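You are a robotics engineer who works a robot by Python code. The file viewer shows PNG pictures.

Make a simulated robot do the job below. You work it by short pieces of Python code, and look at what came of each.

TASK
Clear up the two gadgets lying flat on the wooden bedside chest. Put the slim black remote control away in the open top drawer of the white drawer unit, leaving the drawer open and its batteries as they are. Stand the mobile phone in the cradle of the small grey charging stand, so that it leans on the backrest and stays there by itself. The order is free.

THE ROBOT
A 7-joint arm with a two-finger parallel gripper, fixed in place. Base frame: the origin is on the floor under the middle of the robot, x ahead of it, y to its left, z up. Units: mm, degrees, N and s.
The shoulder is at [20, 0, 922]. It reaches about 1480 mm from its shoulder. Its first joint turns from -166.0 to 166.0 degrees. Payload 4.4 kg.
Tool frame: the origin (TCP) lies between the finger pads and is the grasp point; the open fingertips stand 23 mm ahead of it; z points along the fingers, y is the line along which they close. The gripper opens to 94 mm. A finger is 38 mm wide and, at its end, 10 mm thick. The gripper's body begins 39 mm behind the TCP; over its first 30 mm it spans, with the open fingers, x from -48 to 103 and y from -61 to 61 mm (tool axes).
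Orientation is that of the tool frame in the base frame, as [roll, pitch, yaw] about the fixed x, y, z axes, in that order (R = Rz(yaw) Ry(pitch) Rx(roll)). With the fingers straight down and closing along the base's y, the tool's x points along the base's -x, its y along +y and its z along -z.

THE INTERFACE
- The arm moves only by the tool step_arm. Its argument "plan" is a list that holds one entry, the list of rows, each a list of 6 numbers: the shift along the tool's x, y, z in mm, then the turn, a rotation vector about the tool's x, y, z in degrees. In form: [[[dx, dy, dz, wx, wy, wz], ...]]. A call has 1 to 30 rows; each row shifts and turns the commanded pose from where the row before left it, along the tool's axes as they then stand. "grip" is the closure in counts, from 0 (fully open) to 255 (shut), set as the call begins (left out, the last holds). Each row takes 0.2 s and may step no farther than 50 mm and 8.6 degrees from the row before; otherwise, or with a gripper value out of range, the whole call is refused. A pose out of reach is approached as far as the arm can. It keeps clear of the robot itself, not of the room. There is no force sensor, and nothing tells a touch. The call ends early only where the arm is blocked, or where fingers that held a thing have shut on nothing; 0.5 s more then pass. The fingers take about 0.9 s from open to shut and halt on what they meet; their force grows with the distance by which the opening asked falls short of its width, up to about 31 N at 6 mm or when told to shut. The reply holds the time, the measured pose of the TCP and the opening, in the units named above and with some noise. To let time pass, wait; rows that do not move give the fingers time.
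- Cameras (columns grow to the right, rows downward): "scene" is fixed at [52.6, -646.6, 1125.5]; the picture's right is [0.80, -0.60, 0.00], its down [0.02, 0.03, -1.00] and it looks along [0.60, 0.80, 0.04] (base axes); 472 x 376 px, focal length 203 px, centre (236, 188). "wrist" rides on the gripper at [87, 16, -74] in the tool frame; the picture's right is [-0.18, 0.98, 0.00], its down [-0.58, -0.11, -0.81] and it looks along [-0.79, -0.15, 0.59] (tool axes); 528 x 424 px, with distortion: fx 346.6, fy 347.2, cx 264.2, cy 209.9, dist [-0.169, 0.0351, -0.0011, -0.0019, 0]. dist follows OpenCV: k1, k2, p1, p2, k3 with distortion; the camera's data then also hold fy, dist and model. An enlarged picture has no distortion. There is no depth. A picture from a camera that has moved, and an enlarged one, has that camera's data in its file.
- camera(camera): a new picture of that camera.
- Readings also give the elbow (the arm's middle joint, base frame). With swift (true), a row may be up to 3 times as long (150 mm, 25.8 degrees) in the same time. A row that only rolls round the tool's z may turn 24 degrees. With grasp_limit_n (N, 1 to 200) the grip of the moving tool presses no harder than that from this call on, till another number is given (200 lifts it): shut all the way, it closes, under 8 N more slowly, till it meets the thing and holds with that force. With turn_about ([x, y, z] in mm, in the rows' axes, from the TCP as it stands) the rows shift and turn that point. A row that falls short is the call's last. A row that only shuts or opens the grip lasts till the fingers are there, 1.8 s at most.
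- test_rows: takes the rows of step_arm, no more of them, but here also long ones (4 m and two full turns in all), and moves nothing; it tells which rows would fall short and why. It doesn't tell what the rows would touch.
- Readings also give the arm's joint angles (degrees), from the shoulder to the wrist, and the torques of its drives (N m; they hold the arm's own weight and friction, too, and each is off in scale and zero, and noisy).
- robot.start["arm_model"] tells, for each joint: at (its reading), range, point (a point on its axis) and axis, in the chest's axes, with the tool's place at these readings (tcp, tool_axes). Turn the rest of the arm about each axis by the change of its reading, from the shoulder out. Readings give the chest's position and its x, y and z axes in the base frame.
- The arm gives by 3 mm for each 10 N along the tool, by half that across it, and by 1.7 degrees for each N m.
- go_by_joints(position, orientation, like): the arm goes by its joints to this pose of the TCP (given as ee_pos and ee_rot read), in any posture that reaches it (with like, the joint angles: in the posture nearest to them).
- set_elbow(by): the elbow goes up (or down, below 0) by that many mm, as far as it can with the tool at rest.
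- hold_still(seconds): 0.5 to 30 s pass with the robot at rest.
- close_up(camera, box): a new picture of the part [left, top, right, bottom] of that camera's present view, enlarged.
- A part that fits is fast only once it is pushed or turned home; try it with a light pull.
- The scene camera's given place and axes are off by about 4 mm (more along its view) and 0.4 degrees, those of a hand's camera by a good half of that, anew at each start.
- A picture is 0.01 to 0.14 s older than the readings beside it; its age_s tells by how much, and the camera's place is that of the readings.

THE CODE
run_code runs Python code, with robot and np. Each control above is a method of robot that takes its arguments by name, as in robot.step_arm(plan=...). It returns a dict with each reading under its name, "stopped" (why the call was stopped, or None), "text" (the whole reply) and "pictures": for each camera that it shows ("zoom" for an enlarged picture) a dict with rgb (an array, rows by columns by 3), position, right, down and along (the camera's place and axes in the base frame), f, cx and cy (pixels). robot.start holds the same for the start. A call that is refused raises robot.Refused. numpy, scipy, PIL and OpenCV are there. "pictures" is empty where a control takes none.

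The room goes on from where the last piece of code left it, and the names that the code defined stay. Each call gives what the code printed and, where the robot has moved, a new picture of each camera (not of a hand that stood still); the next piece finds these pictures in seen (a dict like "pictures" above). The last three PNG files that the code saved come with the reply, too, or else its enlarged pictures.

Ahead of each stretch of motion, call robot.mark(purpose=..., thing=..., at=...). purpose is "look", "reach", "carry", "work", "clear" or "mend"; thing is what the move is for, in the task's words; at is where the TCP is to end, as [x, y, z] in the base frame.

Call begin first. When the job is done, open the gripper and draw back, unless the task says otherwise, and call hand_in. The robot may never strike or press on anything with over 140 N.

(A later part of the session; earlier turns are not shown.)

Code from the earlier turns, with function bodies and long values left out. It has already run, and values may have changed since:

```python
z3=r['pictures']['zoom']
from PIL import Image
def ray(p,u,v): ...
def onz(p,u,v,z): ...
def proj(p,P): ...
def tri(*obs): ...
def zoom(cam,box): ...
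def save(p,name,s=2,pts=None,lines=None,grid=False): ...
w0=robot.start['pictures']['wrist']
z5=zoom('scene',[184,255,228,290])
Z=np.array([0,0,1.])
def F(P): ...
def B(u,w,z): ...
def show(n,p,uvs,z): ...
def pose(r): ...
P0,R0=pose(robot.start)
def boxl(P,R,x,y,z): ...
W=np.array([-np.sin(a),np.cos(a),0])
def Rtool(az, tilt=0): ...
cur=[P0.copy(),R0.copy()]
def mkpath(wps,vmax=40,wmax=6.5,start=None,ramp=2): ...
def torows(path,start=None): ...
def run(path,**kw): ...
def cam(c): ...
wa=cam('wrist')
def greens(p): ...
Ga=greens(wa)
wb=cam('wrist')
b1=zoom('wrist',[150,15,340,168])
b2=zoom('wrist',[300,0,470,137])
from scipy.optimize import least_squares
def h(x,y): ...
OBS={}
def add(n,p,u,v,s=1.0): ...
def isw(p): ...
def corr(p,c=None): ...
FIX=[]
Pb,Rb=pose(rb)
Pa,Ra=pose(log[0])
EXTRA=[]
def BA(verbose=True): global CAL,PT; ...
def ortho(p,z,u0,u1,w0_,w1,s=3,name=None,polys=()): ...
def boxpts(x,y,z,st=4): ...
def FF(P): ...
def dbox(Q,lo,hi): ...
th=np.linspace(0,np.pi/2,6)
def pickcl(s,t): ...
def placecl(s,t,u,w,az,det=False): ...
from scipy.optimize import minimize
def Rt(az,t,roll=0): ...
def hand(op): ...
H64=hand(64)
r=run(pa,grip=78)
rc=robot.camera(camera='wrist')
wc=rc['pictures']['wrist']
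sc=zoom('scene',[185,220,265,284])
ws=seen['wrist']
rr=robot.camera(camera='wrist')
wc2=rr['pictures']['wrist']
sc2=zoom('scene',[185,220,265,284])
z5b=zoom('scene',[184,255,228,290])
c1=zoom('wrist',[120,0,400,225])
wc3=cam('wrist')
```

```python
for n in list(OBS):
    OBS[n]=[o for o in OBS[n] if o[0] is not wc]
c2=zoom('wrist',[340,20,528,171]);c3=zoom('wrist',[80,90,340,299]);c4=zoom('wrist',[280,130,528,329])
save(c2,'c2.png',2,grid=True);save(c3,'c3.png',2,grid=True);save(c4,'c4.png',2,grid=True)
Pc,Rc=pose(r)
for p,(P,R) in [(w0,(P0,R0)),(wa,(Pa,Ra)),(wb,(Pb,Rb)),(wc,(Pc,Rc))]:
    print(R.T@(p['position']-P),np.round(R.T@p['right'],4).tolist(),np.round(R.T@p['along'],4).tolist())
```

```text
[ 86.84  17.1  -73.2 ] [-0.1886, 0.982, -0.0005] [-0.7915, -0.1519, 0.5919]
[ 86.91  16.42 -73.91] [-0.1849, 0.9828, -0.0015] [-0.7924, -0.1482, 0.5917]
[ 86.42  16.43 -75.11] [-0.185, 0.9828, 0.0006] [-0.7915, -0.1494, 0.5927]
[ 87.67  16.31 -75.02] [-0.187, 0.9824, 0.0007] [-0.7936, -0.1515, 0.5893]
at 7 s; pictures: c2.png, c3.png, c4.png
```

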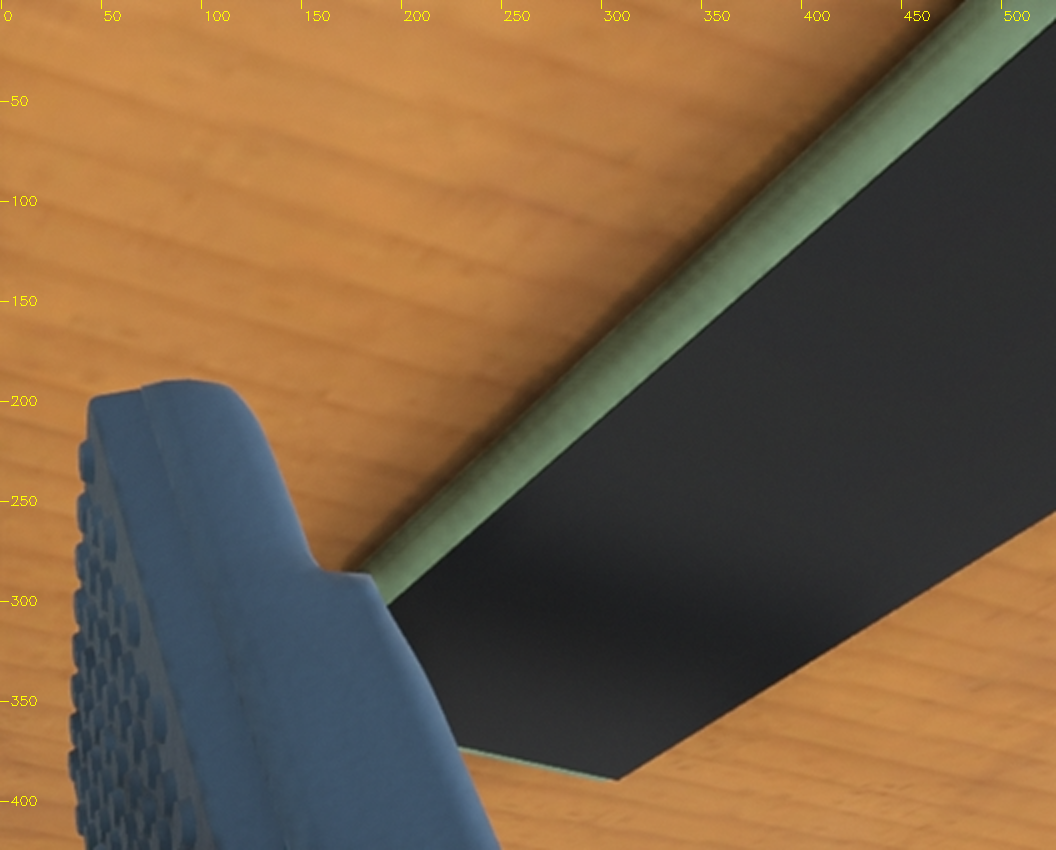

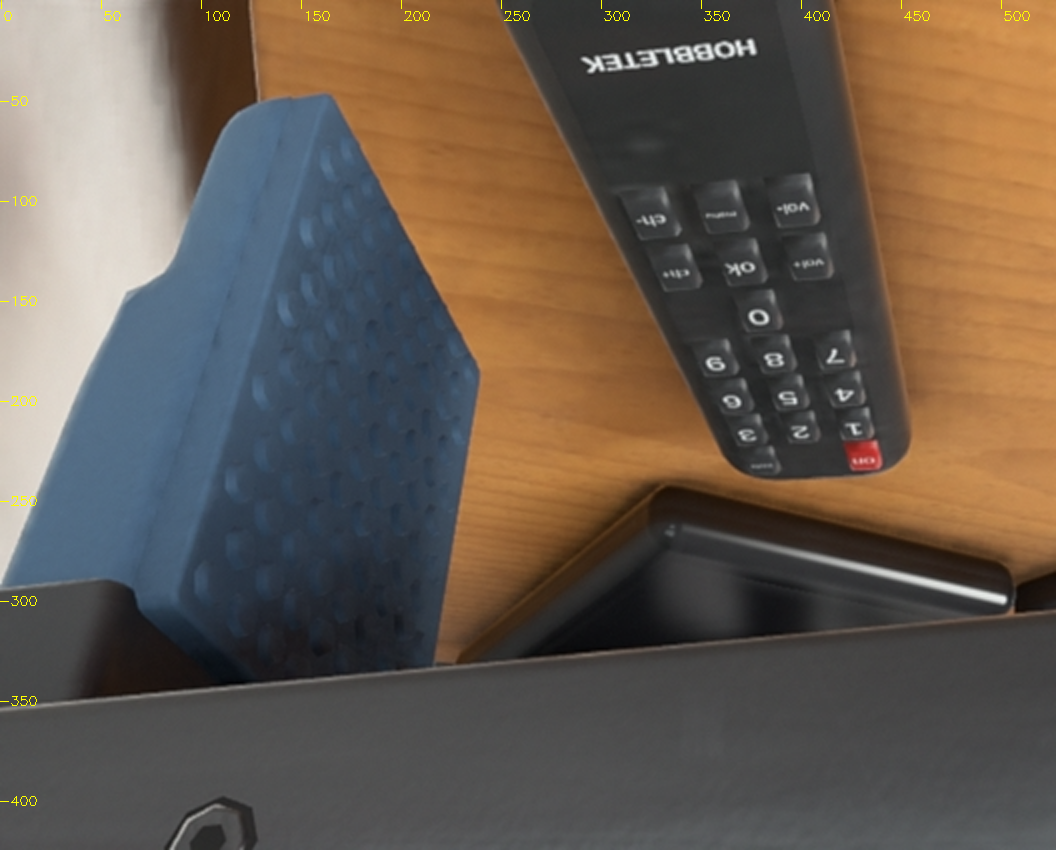

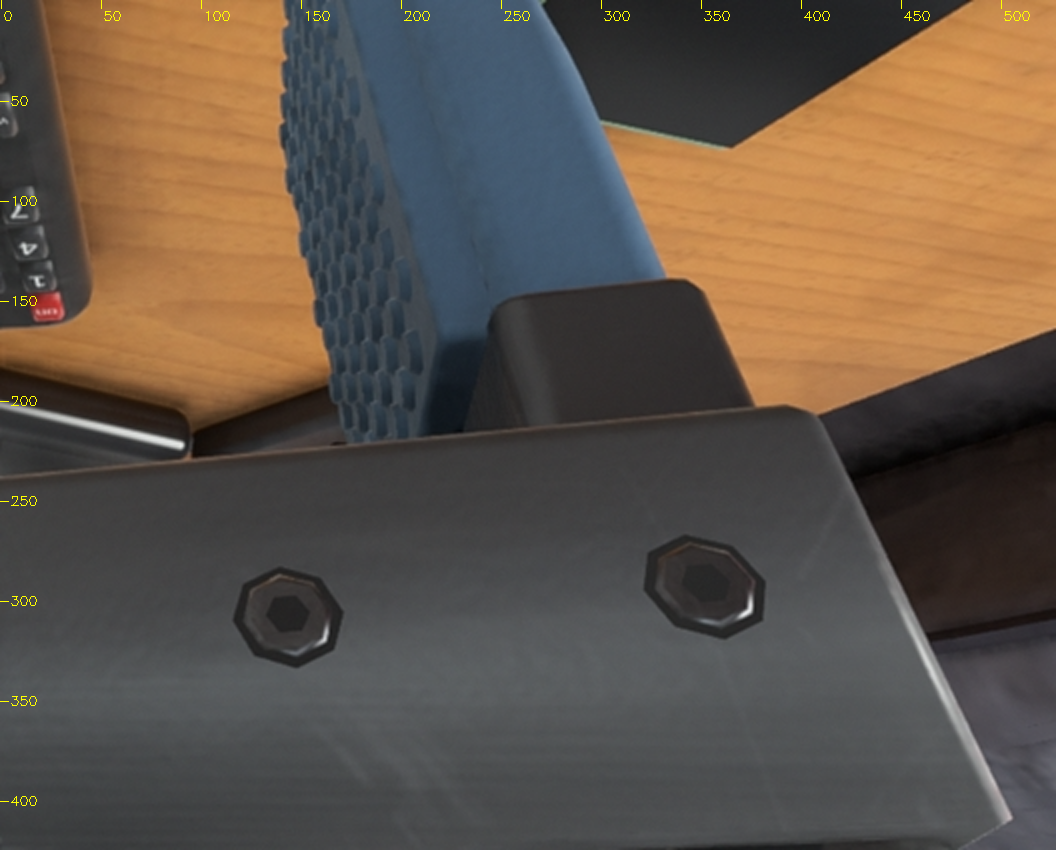

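```python
rt=np.array([-.186,.9825,0]);al=np.array([-.7922,-.150,.5915]);rt/=np.linalg.norm(rt);al-=rt*(al@rt);al/=np.linalg.norm(al)
def toolcam(p):
    q=dict(p);q.update(position=np.array([87,16.4,-74.3]),right=rt,along=al,down=np.cross(al,rt));return q
TO=[(w0,h(238,234),('f',1,-1,94),1),(b2,h(575,481),('f',1,1,94),3),(w0,h(322,370),('f',-1,-1,94),1),
    (c3,h(329,94),('f',1,-1,65.5),2),(c2,h(91,398),('f',1,1,65.5),2.5),(c3,h(480,367),('f',-1,-1,65.5),2),
    (wc3,h(107,603),('s',-1,1),1),(wc3,h(253,599),('s',-1,0),1),(c4,h(288,614),('s',1,0),1.5),(c4,h(706,583),('s',1,1),1.5)]
def toolres(c,g):
    res=[(g-np.array([18,.7,23,25,-48,21,40]))/np.array([1.5,.7,.7,3,4,5,5])]
    for p,uv,m,s in TO:
        X=[m[1]*g[0],m[2]*(m[3]/2+g[1]),g[2]] if m[0]=='f' else [g[3],m[1]*g[5+m[2]],g[4]]
        res.append((proj(corr(toolcam(p),c),X)[0]-uv)/s)
    return np.concatenate(res)
LINES=[] # (picture,u,v,nameA,nameB,sigma)
def key(p): return tuple(np.round(p['position']/1.0))
def BA(verbose=True):
    global CAL,PT,GG,JIT
    names=[n for n in OBS if len(OBS[n])>1];keys=[]
    def ki(p):
        for i,k in enumerate(keys):
            if np.linalg.norm(k-p['position'])<.05: return i
        keys.append(p['position']);return len(keys)-1
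    for p in [o[0] for n in names for o in OBS[n]]+[l[0] for l in LINES]:
        if isw(p): ki(p)
    X0=np.concatenate([tri(*[o[:3] for o in OBS[n]])[0] for n in names]);nk=len(keys);o=19+6*nk
    def f(x):
        c=x[:12];J=x[19:o].reshape(-1,6);X=dict(zip(names,x[o:].reshape(-1,3)));cache={}
        def cc(p):
            if id(p) not in cache:
                c2=c.copy()
                if isw(p): c2[:6]+=J[ki(p)]
                cache[id(p)]=corr(p,c2)
            return cache[id(p)]
        res=[c/np.array([2,2,3,.25,.25,.25,3,3,6,.3,.3,.3]),(J/np.array([.6,.6,.6,.1,.1,.1])).ravel(),toolres(c,x[12:19])]
        for n in names:
            for p,u,v,s in OBS[n]: res.append((proj(cc(p),X[n])[0]-(u,v))/s)
        for p,u,v,Xw,s in FIX: res.append((proj(cc(p),Xw)[0]-(u,v))/s)
        for p,u,v,A,Bn,s in LINES:
            q=proj(cc(p),[X[A],X[Bn]]);d=q[1]-q[0];d/=np.linalg.norm(d);e=np.array([u,v])-q[0];res.append([(d[0]*e[1]-d[1]*e[0])/s])
        for e in EXTRA: res.append(np.atleast_1d(e(c,X)))
        return np.concatenate(res)
    s=least_squares(f,np.r_[np.zeros(12),[18,.7,23,25,-48,21,40],np.zeros(6*nk),X0],loss='soft_l1',f_scale=2)
    CAL=s.x[:12];GG=s.x[12:19];PT=dict(zip(names,s.x[o:].reshape(-1,3)));JIT=list(zip(keys,s.x[19:o].reshape(-1,6)))
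    sd=np.sqrt(np.diag(np.linalg.inv(s.jac.T@s.jac)))
    print('cal',CAL,'\nsd',sd[:12],'cost',s.cost,'\ng',GG,'\ntoolres',toolres(CAL,GG),'\njit',s.x[19:o].reshape(-1,6))
    if verbose:
        for n,e in zip(names,sd[o:].reshape(-1,3)): print(n,F(PT[n]),e,[round(float(np.linalg.norm(proj(cj(p),PT[n])[0]-(u,v))),1) for p,u,v,_ in OBS[n]])
def cj(p):
    c=CAL.copy()
    for k,j in JIT:
        if np.linalg.norm(k-p['position'])<.05: c[:6]+=j
    return corr(p,c)
add('ph_fl',c2,*h(617,779))
LINES+=[(c2,*h(388,606),'ph_nr','ph_fr',1),(c2,*h(1050,24),'ph_nr','ph_fr',1),(c2,*h(1050,514),'ph_nl','ph_fl',1)]
EXTRA.append(lambda c,X:np.r_[[(X[k][2]-X['ph_nr'][2])/.2 for k in('ph_nl','ph_fr','ph_fl')],(X['logo'][2]-X['logo2'][2])/.2,(X['red'][2]-X['red2'][2])/.2,(np.linalg.norm(X['red']-X['logo'])-np.linalg.norm(X['red2']-X['logo2']))/.5])
FIX.append((sc,*h(319,556),Pc+Rc@[0,38,23],2.5));FIX.append((sc,*h(442,535),Pc+Rc@[0,-38,23],2.5))
BA()
```

```text
cal [ 1.16  1.07  4.24 -0.26 -0.28  0.01  4.25  1.3  -6.85 -0.01  0.02 -0.27] 
sd [0.37 0.7  1.21 0.16 0.15 0.1  2.46 2.37 5.02 0.1  0.11 0.17] cost 21.911807383164444 
g [ 18.41   0.98  22.47  25.79 -48.38  21.95  39.98] 
toolres [ 0.28  0.4  -0.76  0.26 -0.1   0.19 -0.    0.16  0.12  0.26 -0.37  0.47
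 -1.52 -0.16  0.32 -0.39 -0.09 -0.23  0.79  0.36  0.11 -0.26 -0.07 -0.16
 -0.01  0.16 -0.02] 
jit [[-0.47 -0.06  0.29 -0.   -0.14 -0.  ]
 [ 0.18  0.09 -0.23 -0.02  0.06 -0.01]
 [-0.31  0.1   0.25 -0.05 -0.03 -0.05]
 [ 0.57  0.44 -0.18 -0.    0.03  0.08]]
bat1 [299.87 781.75 599.66] [2.47 1.67 3.8 ] [0.2, 0.2]
bat2 [447.77 678.97 599.34] [2.67 1.05 3.43] [0.1, 0.1]
bat5 [447.99 780.21 599.42] [3.78 1.04 3.88] [0.1, 0.1]
bat6 [306.46 881.39 599.56] [4.19 3.02 4.8 ] [0.0, 0.0]
bat7 [516.43 779.02 599.34] [4.57 1.18 4.06] [0.1, 0.1]
btip6 [306.28 850.07 598.59] [1.97 1.94 2.06] [0.3, 0.5, 0.9]
btip8 [371.25 851.54 598.94] [2.27 1.89 2.07] [0.9, 0.8]
btip3 [371.04 750.94 597.53] [1.62 1.31 1.78] [0.4, 0.4]
btip5 [448.54 751.6  597.98] [1.82 1.18 1.8 ] [0.3, 0.4, 1.0]
dfront [571.11 594.01 576.99] [2.07 1.51 2.01] [0.0, 0.1]
red [ 101.12 1142.25  569.77] [1.43 1.96 1.72] [0.2, 1.0]
logo [ 172.64 1028.55  567.33] [1.16 1.32 1.72] [0.3, 1.0, 1.3]
ph_nr [ 36.85 963.44 559.93] [0.88 1.29 1.34] [0.4, 0.9]
ph_nl [-27.22 963.56 559.95] [0.95 1.46 1.35] [0.1, 0.5]
ph_fr [  36.75 1095.36  559.92] [1.07 1.71 1.36] [0.5, 0.3]
ph_fl [ -26.9  1095.2   559.95] [0.98 1.85 1.35] [0.0, 0.3, 0.1]
led [ -77.22 1241.91  560.64] [1.71 3.76 2.17] [0.5, 0.3]
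br_br [ -41.56 1250.9   571.06] [2.56 5.42 3.15] [0.1, 0.1]
br_bl [ -96.16 1272.53  570.08] [2.5  6.   3.19] [0.3, 0.2]
logo2 [ 150.69 1077.38  567.3 ] [1.42 1.75 1.72] [0.3, 3.1]
red2 [  79.81 1191.46  569.75] [1.59 2.39 1.71] [0.4, 3.5]
at 7 s; pictures: none, as the robot has not moved
```

```python
K=np.array([onz(cj(c1),*h(*q),569.8) for q in [(512,547),(529,595),(545,639),(560,677),(573,712),(585,742)]])
dK=K[-1]-PT['logo2'];azr=np.degrees(np.arctan2(dK[1],dK[0]));print(azr,FF(K))
d=np.array([np.cos(np.radians(azr)),np.sin(np.radians(azr)),0]);nn=np.cross(Z,d)
for q,z in [((306,335),560),((515,765),562),((597,280),557),((682,745),557),((440,228),552.5),((600,784),566)]:
    X=onz(cj(c1),*h(*q),z)-PT['logo2'];print(q,round(X@d,1),round(X@nn,1))
tl=14
Rg=Rt(azr,tl,0)
tip=PT['logo2']+d*29;tip[2]=550.5+2.5+18.5*np.sin(np.radians(tl))
Pg=tip-Rg@[0,0,23];print(F(Pg),Pg)
pa=mkpath([(Pg-Rg[:,2]*28,Rg),(Pg,Rg)],vmax=20)
print([round(float(dbox(FF(p+H64@r_.T),(227,892,0),(590,1500,725))),1) for p,r_ in pa])
chk=cam('wrist');print('change',np.abs(chk['rgb'].astype(int)-wc3['rgb']).mean())
robot.mark(purpose='reach',thing='slim black remote control',at=Pg.tolist())
r=run(pa);rd=r
wd=cam('wrist');save(wd,'wd.png',2,grid=True)
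sd=zoom('scene',[195,245,240,281]);save(sd,'sd.png',2,grid=True)
```

```text
71.89304841669968 [[ 134.91 1108.93  569.8 ]
 [ 127.75 1123.39  569.8 ]
 [ 120.2  1138.42  569.8 ]
 [ 112.59 1152.99  569.8 ]
 [ 104.92 1168.1   569.8 ]
 [  97.4  1182.45  569.8 ]]
(306, 335) -10.8 -23.3
(515, 765) 145.4 -24.0
(597, 280) -11.3 22.5
(682, 745) 149.0 21.3
(440, 228) -20.4 0.5
(600, 784) 152.0 -1.4
[ 140.09 1098.28  579.79] [875.66 677.54 579.79]
[19.4, 18.5, 17.4, 17.4, 18.4, 20.1, 21.6, 22.1]
change 1.7624937464265293
stopped None uwz [ 141.35 1099.48  581.1 ] err [ 1.74 -0.04  1.31] [0.05 0.   0.19] grip 65.9 
q [-37.0, 53.1, 18.4, 66.9, 15.4, 31.0, -47.2] tau [-1.59, -74.38, -50.76, -17.45, -0.3, -0.09, 0.2]
at 8 s; pictures: scene, wrist, wd.png, sd.png
```

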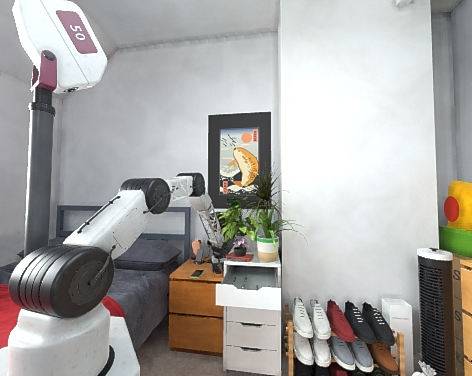

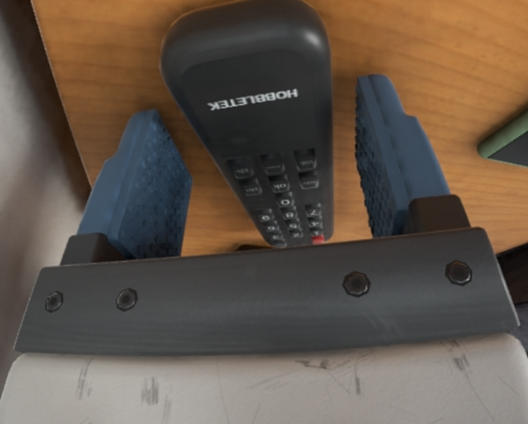

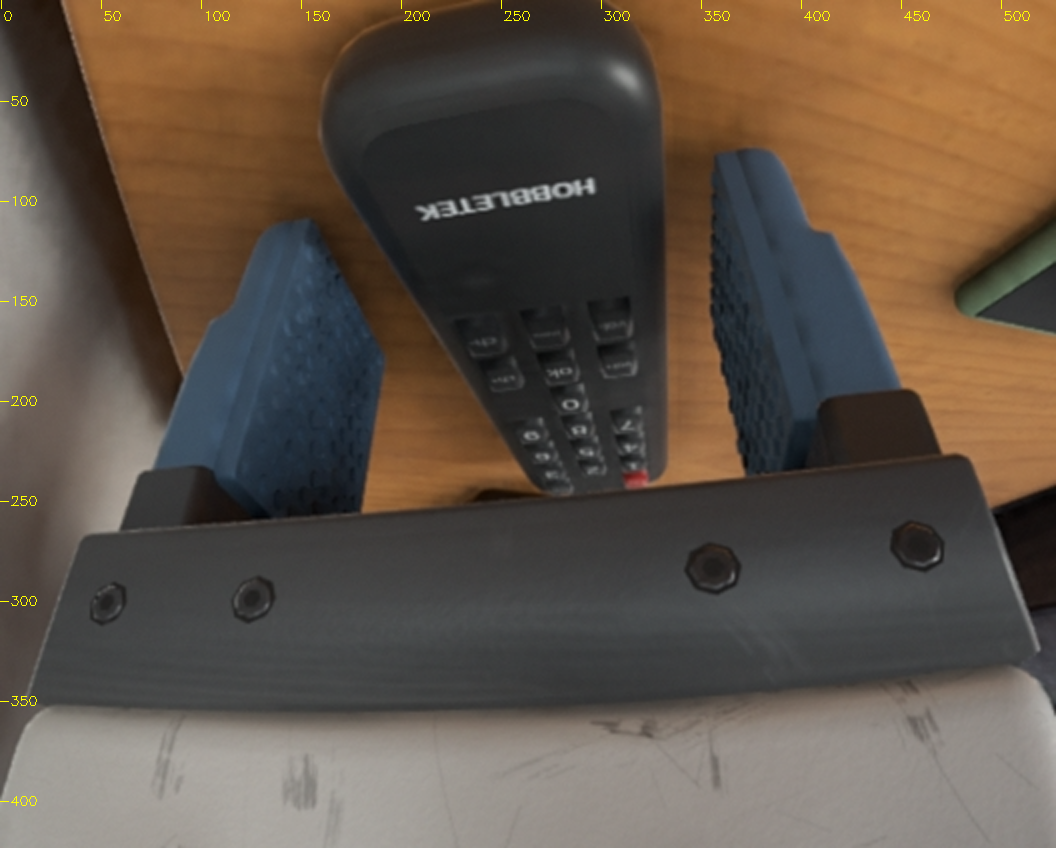

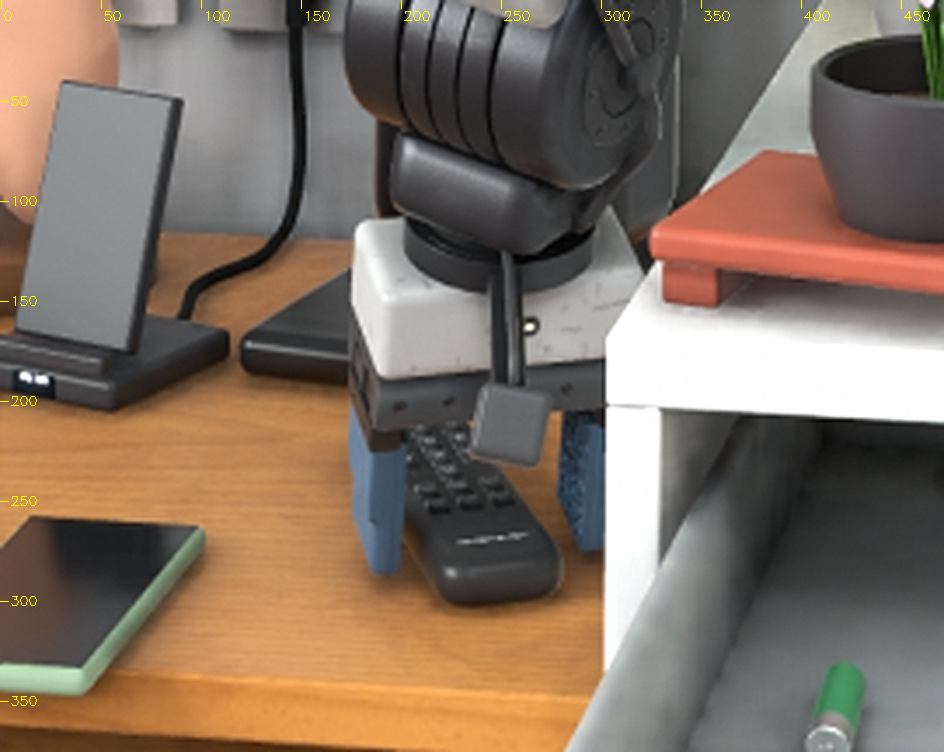

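```python
d1=zoom('wrist',[150,60,390,253]);save(d1,'d1.png',2,grid=True)
print(wd['position'],d1['position'])
add('logo2',wd,*h(505,200),.7);add('ph_fr',wd,*h(968,316),1)
for n,p,q in [('n0',(545,639),(570,404)),('n8',(560,677),(579,431)),('n9',(506,680),(531,435)),('n7',(614,675),(627,425)),('nok',(529,595),(560,372))]:
    add(n,c1,*h(*p));add(n,wd,*h(*q),.7)
BA()
Pd,Rd=pose(rd)
for n in('logo2','nok','n0','n8'): print(n,Rd.T@(PT[n]-Pd))
print('lowest tip z',(Pd+Rd@[18.5,0,23])[2])
```

```text
[830.  584.4 632. ] [830.  584.4 632. ]
cal [ 1.14  1.09  4.2  -0.28 -0.27  0.01  4.41  0.8  -8.65 -0.01 -0.   -0.31] 
sd [0.34 0.69 1.21 0.14 0.14 0.09 2.43 2.29 5.   0.1  0.11 0.16] cost 23.06438811656094 
g [ 18.41   0.97  22.4   25.83 -48.45  21.94  39.97] 
toolres [ 0.28  0.39 -0.86  0.28 -0.11  0.19 -0.01  0.16  0.09  0.27 -0.36  0.47
 -1.55 -0.15  0.3  -0.38 -0.08 -0.23  0.76  0.35  0.09 -0.25 -0.08 -0.15
 -0.    0.15 -0.01] 
jit [[-0.46 -0.07  0.29  0.   -0.14 -0.  ]
 [ 0.16  0.07 -0.23 -0.02  0.06 -0.02]
 [-0.27  0.13  0.29 -0.05 -0.03 -0.04]
 [-0.08  0.23 -0.28 -0.02  0.    0.02]
 [ 0.61  0.25  0.07  0.01  0.02  0.06]]
bat1 [299.91 781.92 599.54] [2.45 1.67 3.8 ] [0.2, 0.2]
bat2 [447.92 679.1  599.24] [2.66 1.02 3.43] [0.1, 0.1]
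bat5 [448.12 780.41 599.33] [3.76 1.01 3.87] [0.1, 0.1]
bat6 [306.48 881.67 599.42] [4.16 3.02 4.78] [0.0, 0.0]
bat7 [516.62 779.24 599.25] [4.56 1.14 4.05] [0.1, 0.1]
btip6 [306.34 850.55 598.18] [1.95 1.93 2.03] [0.2, 0.6, 0.9]
btip8 [371.41 851.96 598.59] [2.25 1.88 2.04] [0.9, 0.8]
btip3 [371.23 751.22 597.14] [1.6  1.3  1.76] [0.4, 0.4]
btip5 [448.84 751.92 597.65] [1.8  1.15 1.79] [0.3, 0.4, 1.0]
dfront [571.7  594.22 576.61] [2.04 1.47 2.02] [0.0, 0.0]
red [ 100.82 1143.05  569.21] [1.24 1.85 1.61] [0.3, 1.1]
logo [ 172.53 1028.95  566.99] [1.   1.27 1.59] [0.4, 0.8, 1.3]
ph_nr [ 36.4  963.87 559.21] [0.78 1.17 1.16] [0.3, 0.9]
ph_nl [-27.8  963.97 559.24] [0.86 1.32 1.17] [0.2, 0.6]
ph_fr [  36.3  1096.27  559.17] [0.78 1.45 1.16] [0.6, 0.4, 0.6]
ph_fl [ -27.57 1095.87  559.24] [0.8  1.65 1.17] [0.2, 0.4, 0.2]
led [ -78.17 1243.33  559.78] [1.46 3.4  2.01] [0.4, 0.3]
br_br [ -42.42 1252.38  570.22] [2.37 5.19 3.06] [0.2, 0.1]
br_bl [ -97.22 1274.13  569.2 ] [2.31 5.73 3.08] [0.1, 0.1]
logo2 [ 150.59 1077.78  566.96] [1.12 1.65 1.6 ] [0.1, 3.2, 0.2]
red2 [  79.49 1192.25  569.2 ] [1.34 2.27 1.6 ] [0.4, 3.4]
n0 [ 120.29 1137.7   570.02] [1.73 3.27 1.98] [0.2, 0.1]
n8 [ 113.15 1151.25  570.74] [1.76 3.43 1.93] [0.3, 0.1]
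n9 [ 123.8  1156.93  570.36] [2.11 3.6  2.05] [0.1, 0.0]
n7 [ 101.57 1148.28  569.59] [1.49 3.3  1.84] [0.1, 0.0]
nok [ 127.86 1122.32  570.22] [1.7  3.14 2.07] [0.4, 0.2]
logo2 [26.26  1.5   8.03]
nok [-23.05   1.79  16.96]
n0 [-39.64   1.64  21.3 ]
n8 [-54.66   1.93  24.31]
lowest tip z 554.3076432270583
at 8 s; pictures: d1.png
```

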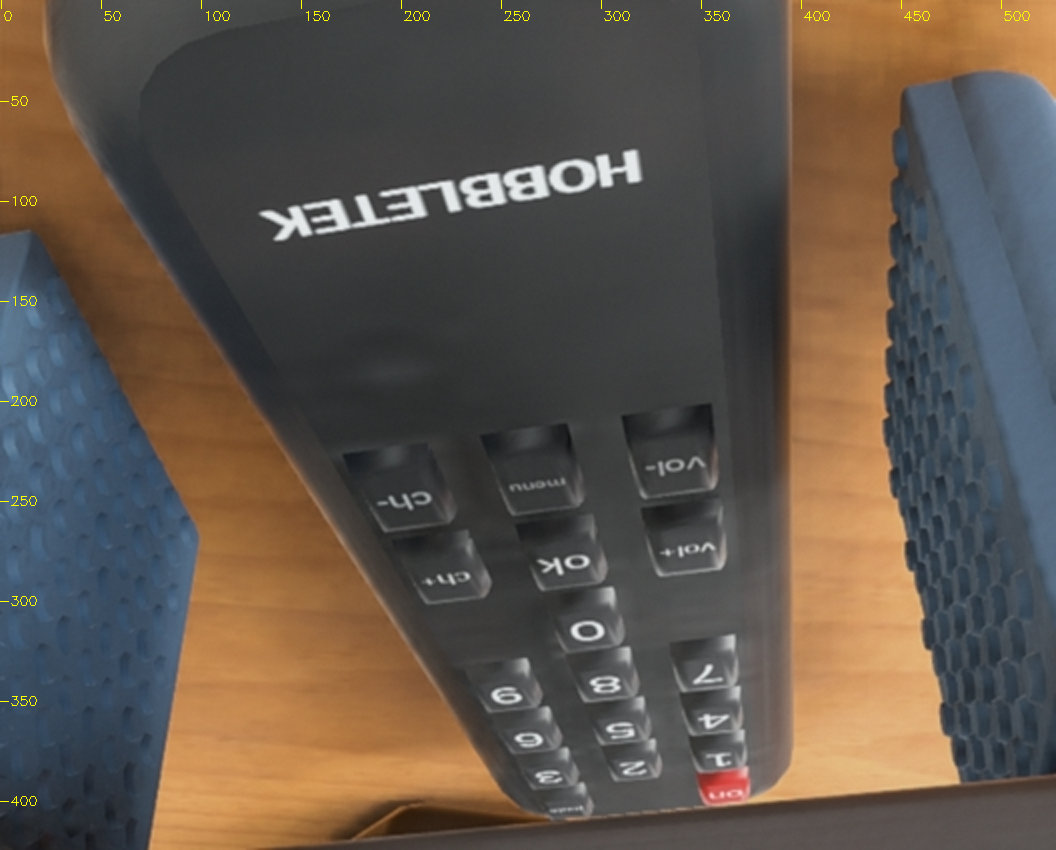

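```python
Pg2=cur[0]+Rg[:,1]*1.2-Z*2.0
r=run([(Pg2,Rg)]*6,grip=255,grasp_limit_n=26);re_=r
Pe,Re=pose(r)
we=cam('wrist');save(we,'we.png',2,grid=True)
```

```text
stopped None uwz [ 139.58 1097.43  577.9 ] err [ 0.18 -0.62  0.11] [ 0.05 -0.    0.19] grip 45.4 
q [-37.1, 53.1, 18.6, 67.0, 15.6, 30.7, -47.3] tau [-1.75, -75.06, -51.19, -18.0, -0.38, -0.18, 0.18]
at 10 s; pictures: scene, wrist, we.png
```

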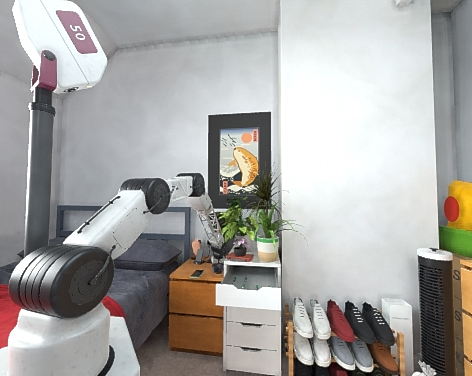

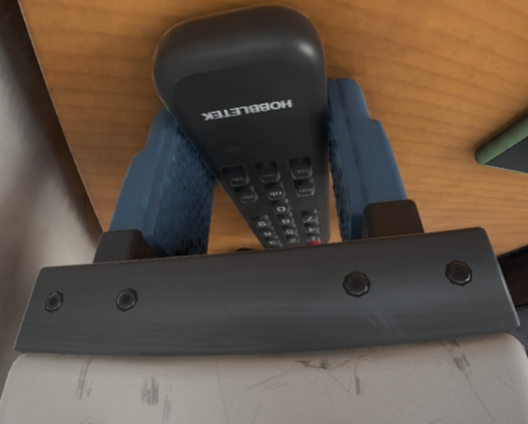

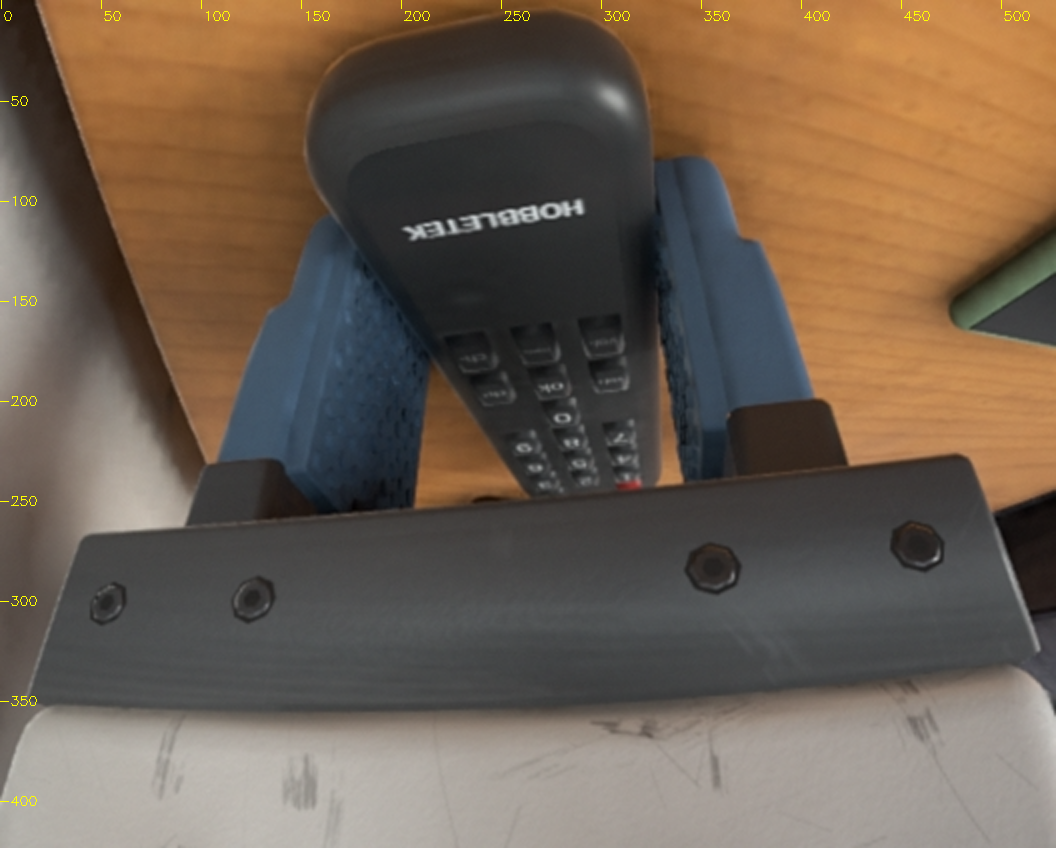

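```python
out=[]
for cx,cy,o in [(170-13,9.8,0),(13,9.8,1),(13,-9.8,2),(170-13,-9.8,3)]:
    out+=[(cx+13*np.cos(t+o*np.pi/2),cy+13*np.sin(t+o*np.pi/2)) for t in th]
outl=np.array(out+[out[0]])
out+=[(x,y) for x in np.arange(13,157,3) for y in(22.8,-22.8)];out=np.array(out)
near=PT['logo2']-d*21.5;near[2]=550
def remT(o,z): return (near+np.outer(o[:,0],d)+np.outer(o[:,1],nn)+Z*z-Pe)@Re
RT=np.concatenate([remT(out,z) for z in(0,8.5,19)])
BATS=[]
for g in Ga:
    f=F(onz(cj(wa),*g,599));BATS.append((f[0],f[1]-5.5))
print(np.array(BATS))
show('unit edge',cj(wa),[h(449,503),h(800,368)],678)
show('unit edge',cj(wa),[h(806,400)],698)
show('unit edge scene',corr(z3),[(72,70),(415,85)],698);show('unit edge scene',corr(z3),[(72,87),(415,105)],678)
show('wall',cj(wa),[h(325,366),h(495,483)],591)
H54=hand(54)
def clear(P,R,H=H54,rem=True,det=False):
    Q=FF(P+(np.concatenate([H,RT]) if rem else H)@R.T);L=Q[Q[:,2]<650]
    c=[dbox(Q,(227,892,675),(590,1500,700)),dbox(Q,(549,600,0),(570,1500,665)),dbox(Q,(250,600,570),(272,1500,665)),dbox(Q,(245,590,570),(572,612,679)),dbox(Q,(227,892,0),(247,1500,700)),dbox(Q,(230,900,700),(400,1030,730))]
    if len(L): c+=[min(dbox(L,(x-7.3,y-25.5,591),(x+7.3,y+25.5,606)) for x,y in BATS)]
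    return np.round(c,1) if det else min(c)
for x0 in [(409,826,45),(480,840,45),(430,845,15),(425,843,25),(470,850,20),(465,848,75)]:
    o=minimize(lambda x:-clear(B(x[0],x[1],619),Rt(x[2],tl)),x0,method='Nelder-Mead',options=dict(maxfev=200,initial_simplex=np.array(x0)+np.r_[np.zeros((1,3)),np.eye(3)*4]));print(o.x,-o.fun,clear(B(o.x[0],o.x[1],619),Rt(o.x[2],tl),det=True))
```

```text
[[376.13 675.79]
 [299.8  776.67]
 [448.15 673.7 ]
 [372.48 775.82]
 [521.53 674.37]
 [448.45 775.17]
 [306.57 876.58]
 [516.98 773.97]
 [373.96 879.1 ]]
unit edge (224.25, 251.25) [996.97 269.33 678.  ] [514.52 895.41 678.  ]
unit edge (399.75, 183.75) [835.68 430.86 678.  ] [286.25 895.57 678.  ]
unit edge (402.75, 199.75) [835.77 429.09 698.  ] [287.57 894.39 698.  ]
unit edge scene (72, 70) [793.83 470.22 698.  ] [228.83 893.81 698.  ]
unit edge scene (415, 85) [1058.27  220.09  698.  ] [592.69 903.94 698.  ]
unit edge scene (72, 87) [797.09 474.9  678.  ] [227.82 899.44 678.  ]
unit edge scene (415, 105) [1056.83  218.93  678.  ] [592.49 902.09 678.  ]
wall (162.25, 182.75) [978.91 176.86 591.  ] [567.13 817.25 591.  ]
wall (247.25, 241.25) [1112.45  309.09  591.  ] [ 568.06 1005.18  591.  ]
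[411.17 823.49  44.65] 5.890001750492916 [ 34.   88.7  90.   79.2 127.4  45.8   5.9]
[482.44 846.93  45.  ] 10.593930841721589 [ 10.6  17.6 161.4 102.5 189.   57.8  10.6]
[431.31 845.37  10.2 ] 9.763164644837785 [  9.8  31.7  58.4 124.7 130.7  22.5   9.8]
[431.9  847.02  12.43] 9.46133672422209 [  9.5  34.6  62.4 123.5 132.   22.3   9.5]
[472.32 846.57  21.42] 9.032914292189162 [  9.    9.  117.8 113.2 175.7  41.5   9. ]
[473.37 843.73  69.01] 11.89172769835291 [ 11.9  16.1 134.   97.  159.   59.8  11.9]
at 10 s; pictures: none, as the robot has not moved
```

```python
Pp=B(432,847,619);Rp=Rt(10,tl)
pa=mkpath([(B(137,1080,625),Rt(71,tl)),(B(140,915,725),Rt(62,tl)),(B(200,795,748),Rt(47,tl)),(B(310,760,735),Rt(22,tl)),(B(372,765,668),Rp)],vmax=34,wmax=6,ramp=3)
print(len(pa),[round(float(clear(p,r_))) for p,r_ in pa])
t=robot.test_rows(plan=[torows(pa)]);print(t['text'])
assert min(clear(p,r_) for p,r_ in pa)>12 and 'every row' in t['text']
robot.mark(purpose='carry',thing='slim black remote control',at=Pp.tolist())
r=run(pa);rf=r
wf=cam('wrist');save(cj(wf),'wf.png',2,grid=True,pts=[B(x,y+5.5,599) for x,y in BATS],lines=[Pp+remT(outl,0)@Rp.T])
sf=zoom('scene',[205,215,305,295]);save(sf,'sf.png',2,grid=True)
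```

```text
22 [23, 24, 27, 29, 31, 33, 34, 38, 43, 44, 43, 40, 17, -6, -1, 9, 13, 13, 15, 17, 20, 23]
every row is in reach
Traceback (most recent call last):
  File "code24", line 6, in <module>
    assert min(clear(p,r_) for p,r_ in pa)>12 and 'every row' in t['text']
           ^^^^^^^^^^^^^^^^^^^^^^^^^^^^^^^^^^^^^^^^^^^^^^^^^^^^^^^^^^^^^^^
AssertionError
at 10 s; pictures: scene, wrist
```

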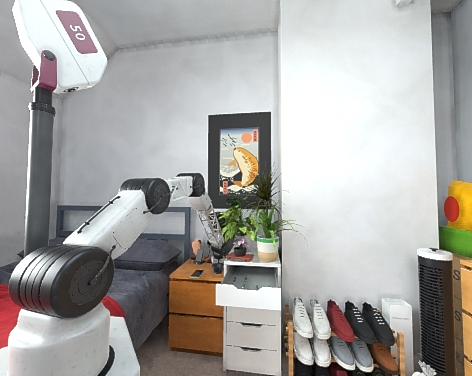

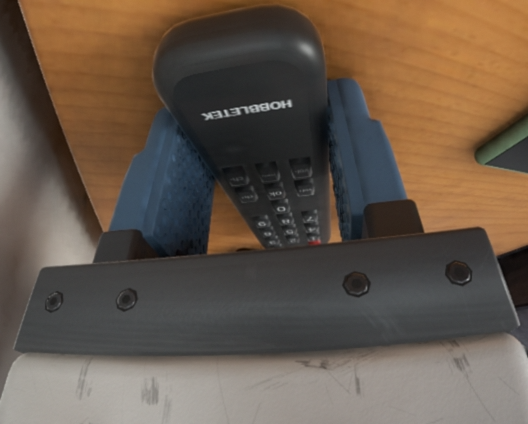

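```python
pa=mkpath([(B(137,1080,625),Rt(71,tl)),(B(140,905,715),Rt(62,tl)),(B(195,770,742),Rt(47,tl)),(B(305,745,732),Rt(22,tl)),(B(372,765,668),Rp)],vmax=34,wmax=6,ramp=3)
print(len(pa),[round(float(clear(p,r_))) for p,r_ in pa])
t=robot.test_rows(plan=[torows(pa)]);print(t['text'])
assert min(clear(p,r_) for p,r_ in pa)>12 and 'every row' in t['text']
robot.mark(purpose='carry',thing='slim black remote control',at=Pp.tolist())
r=run(pa);rf=r
wf=cam('wrist');save(cj(wf),'wf.png',2,grid=True,pts=[B(x,y+5.5,599) for x,y in BATS],lines=[Pp+remT(outl,0)@Rp.T])
sf=zoom('scene',[205,215,305,295]);save(sf,'sf.png',2,grid=True)
```

```text
22 [23, 24, 27, 29, 31, 33, 34, 35, 40, 48, 51, 45, 27, 13, 16, 20, 25, 27, 26, 21, 21, 23]
every row is in reach
stopped None uwz [373.   765.16 669.7 ] err [ 0.82 -0.59  1.7 ] [0.42 0.1  0.1 ] grip 45.2 
q [-20.1, 29.4, 24.5, 99.5, -12.3, 13.2, 21.9] tau [-1.88, -56.65, -42.99, -12.17, -0.44, -0.22, 0.23]
at 15 s; pictures: scene, wrist, wf.png, sf.png
```

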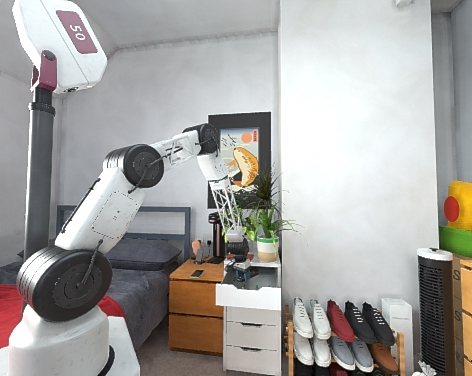

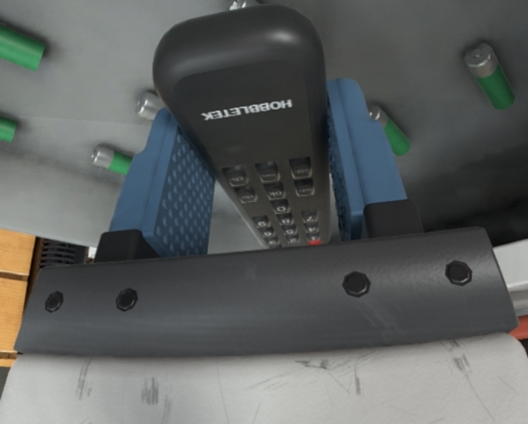

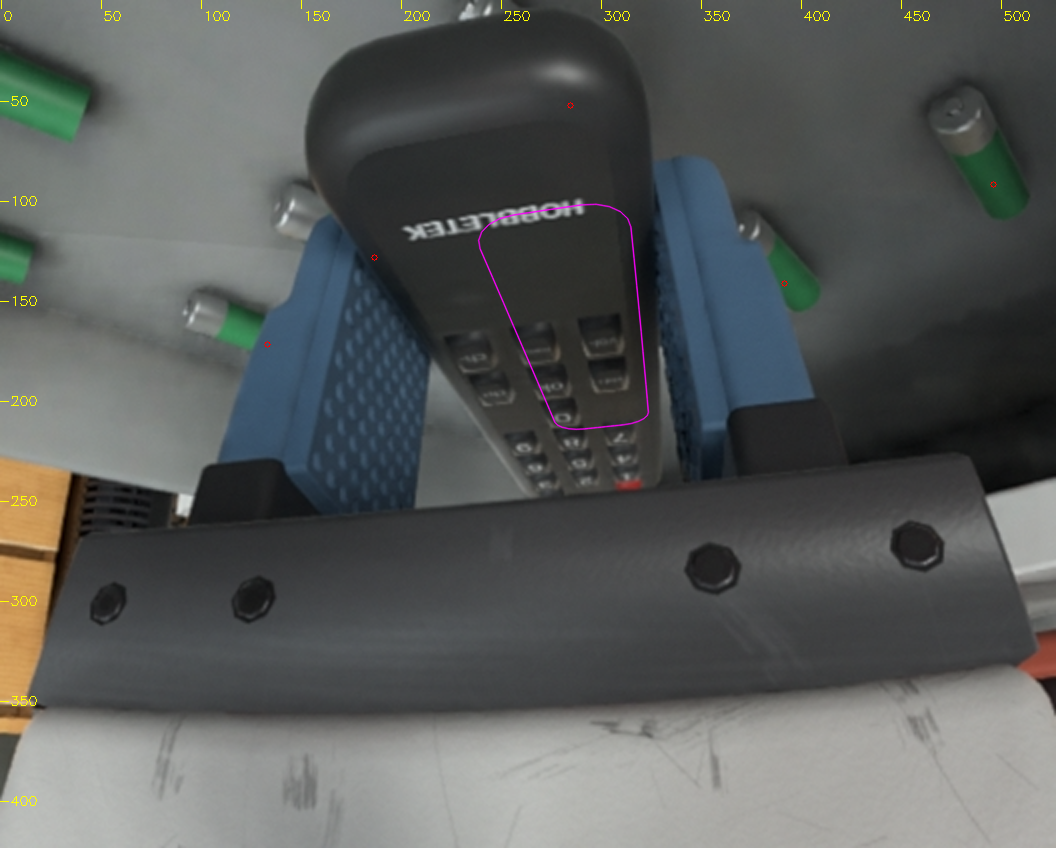

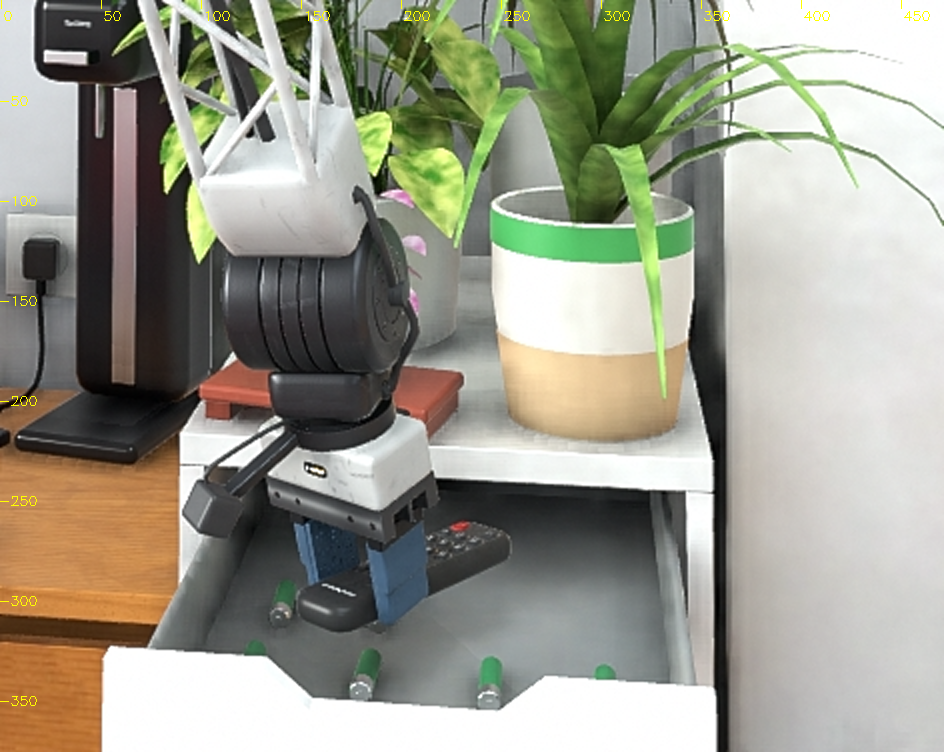

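```python
f1=zoom('wrist',[430,30,528,109]);save(f1,'f1.png',2,grid=True)
add('btip6',wf,*h(953,107),1);add('btip8',wf,*h(746,226),1.5);add('btip5',wf,*h(284,205),1.5)
add('btip7',wf,*h(190,311),1.5);add('btip7',wa,*h(294,283),1.2);add('btip7',w0,*h(624,357),1.2)
BA(False)
for n in PT:
    if n[0]=='b': print(n,F(PT[n]),[round(float(np.linalg.norm(proj(cj(p),PT[n])[0]-(u,v))),1) for p,u,v,_ in OBS[n]])
o,d1_=ray(cj(wf),*h(931,128));o,d2_=ray(cj(wf),*h(986,101));print('dia',np.linalg.norm(d1_-d2_)*np.linalg.norm(PT['btip6']-o))
def onw(p,u,v,w):
    o,dd=ray(p,u,v);return F(o+dd*(w-o@W)/(dd@W))
print('panel',onw(cj(wf),*h(1000,493),895),onw(cj(wf),*h(1030,578),895))
```

```text
cal [  1.19   1.45   4.02  -0.2   -0.29   0.02   4.45   0.12 -11.42  -0.02
   0.05  -0.2 ] 
sd [0.33 0.7  1.12 0.13 0.13 0.09 2.4  2.27 4.97 0.1  0.1  0.15] cost 29.612837738667235 
g [ 18.39   1.01  22.21  25.74 -48.76  21.96  40.  ] 
toolres [ 0.26  0.45 -1.13  0.25 -0.19  0.19  0.    0.19  0.13  0.19 -0.45  0.42
 -1.59 -0.17  0.33 -0.42 -0.16 -0.3   0.71  0.37  0.19 -0.26 -0.01 -0.16
 -0.03  0.16 -0.09] 
jit [[-0.42 -0.22  0.33  0.03 -0.13 -0.  ]
 [ 0.07 -0.1  -0.18  0.01  0.03 -0.04]
 [ 0.21  0.81 -0.05 -0.05  0.01  0.04]
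 [-0.17  0.19  0.28 -0.06 -0.02 -0.03]
 [-0.13  0.05 -0.3  -0.01  0.    0.01]
 [ 0.61  0.18  0.08  0.01  0.02  0.05]]
bat1 [299.8  782.12 598.59] [0.3, 0.3]
bat2 [448.03 678.85 598.51] [0.0, 0.1]
bat5 [448.39 780.5  598.29] [0.1, 0.1]
bat6 [306.48 882.41 598.08] [0.0, 0.0]
bat7 [517.04 779.28 598.17] [0.1, 0.1]
btip6 [306.88 850.26 596.59] [1.2, 1.1, 1.1, 1.3]
btip8 [370.8  854.04 596.39] [1.2, 1.4, 2.0]
btip3 [371.31 751.32 596.  ] [0.4, 0.4]
btip5 [449.11 752.15 596.12] [0.5, 0.5, 0.8, 0.6]
br_br [ -42.51 1252.34  570.16] [0.2, 0.1]
br_bl [ -97.23 1273.9   569.29] [0.2, 0.1]
btip7 [516.96 751.09 596.71] [0.5, 0.4, 1.2]
dia 14.095947281186268
panel [330.68 895.   679.41] [328.37 895.   702.14]
at 15 s; pictures: f1.png
```

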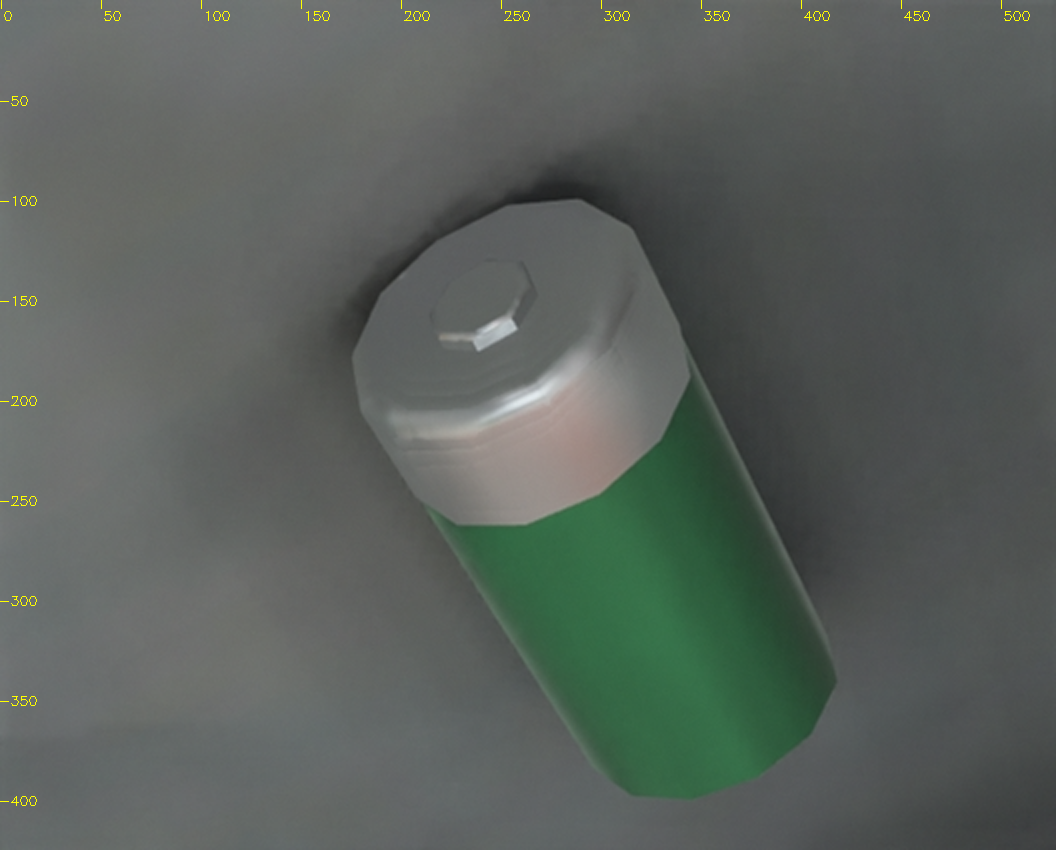

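```python
BATS=[(x,y+1.5) for x,y in BATS]
Pp=B(432,848,617.3)
pa=mkpath([(B(412,822,651),Rp),(B(431,846,636),Rp),(Pp,Rp)],vmax=17,ramp=3)
print(len(pa),[round(float(clear(p,r_))) for p,r_ in pa])
assert min(clear(p,r_) for p,r_ in pa)>5
r=run(pa);rg=r
wg=cam('wrist');save(cj(wg),'wg.png',2,grid=True,pts=[B(x,y+4,598) for x,y in BATS if y>740])
sg=zoom('scene',[222,245,286,296]);save(sg,'sg.png',2,grid=True)
```

```text
11 [21, 19, 20, 23, 22, 18, 13, 8, 6, 7, 7]
stopped None uwz [432.75 847.54 618.3 ] err [ 0.2  -0.86  1.  ] [ 0.15 -0.1   0.19] grip 45.2 
q [-18.8, 39.2, 22.2, 88.5, -7.8, 16.3, 16.2] tau [-1.33, -65.5, -46.69, -13.73, -0.52, -0.31, 0.3]
at 17 s; pictures: scene, wrist, wg.png, sg.png
```

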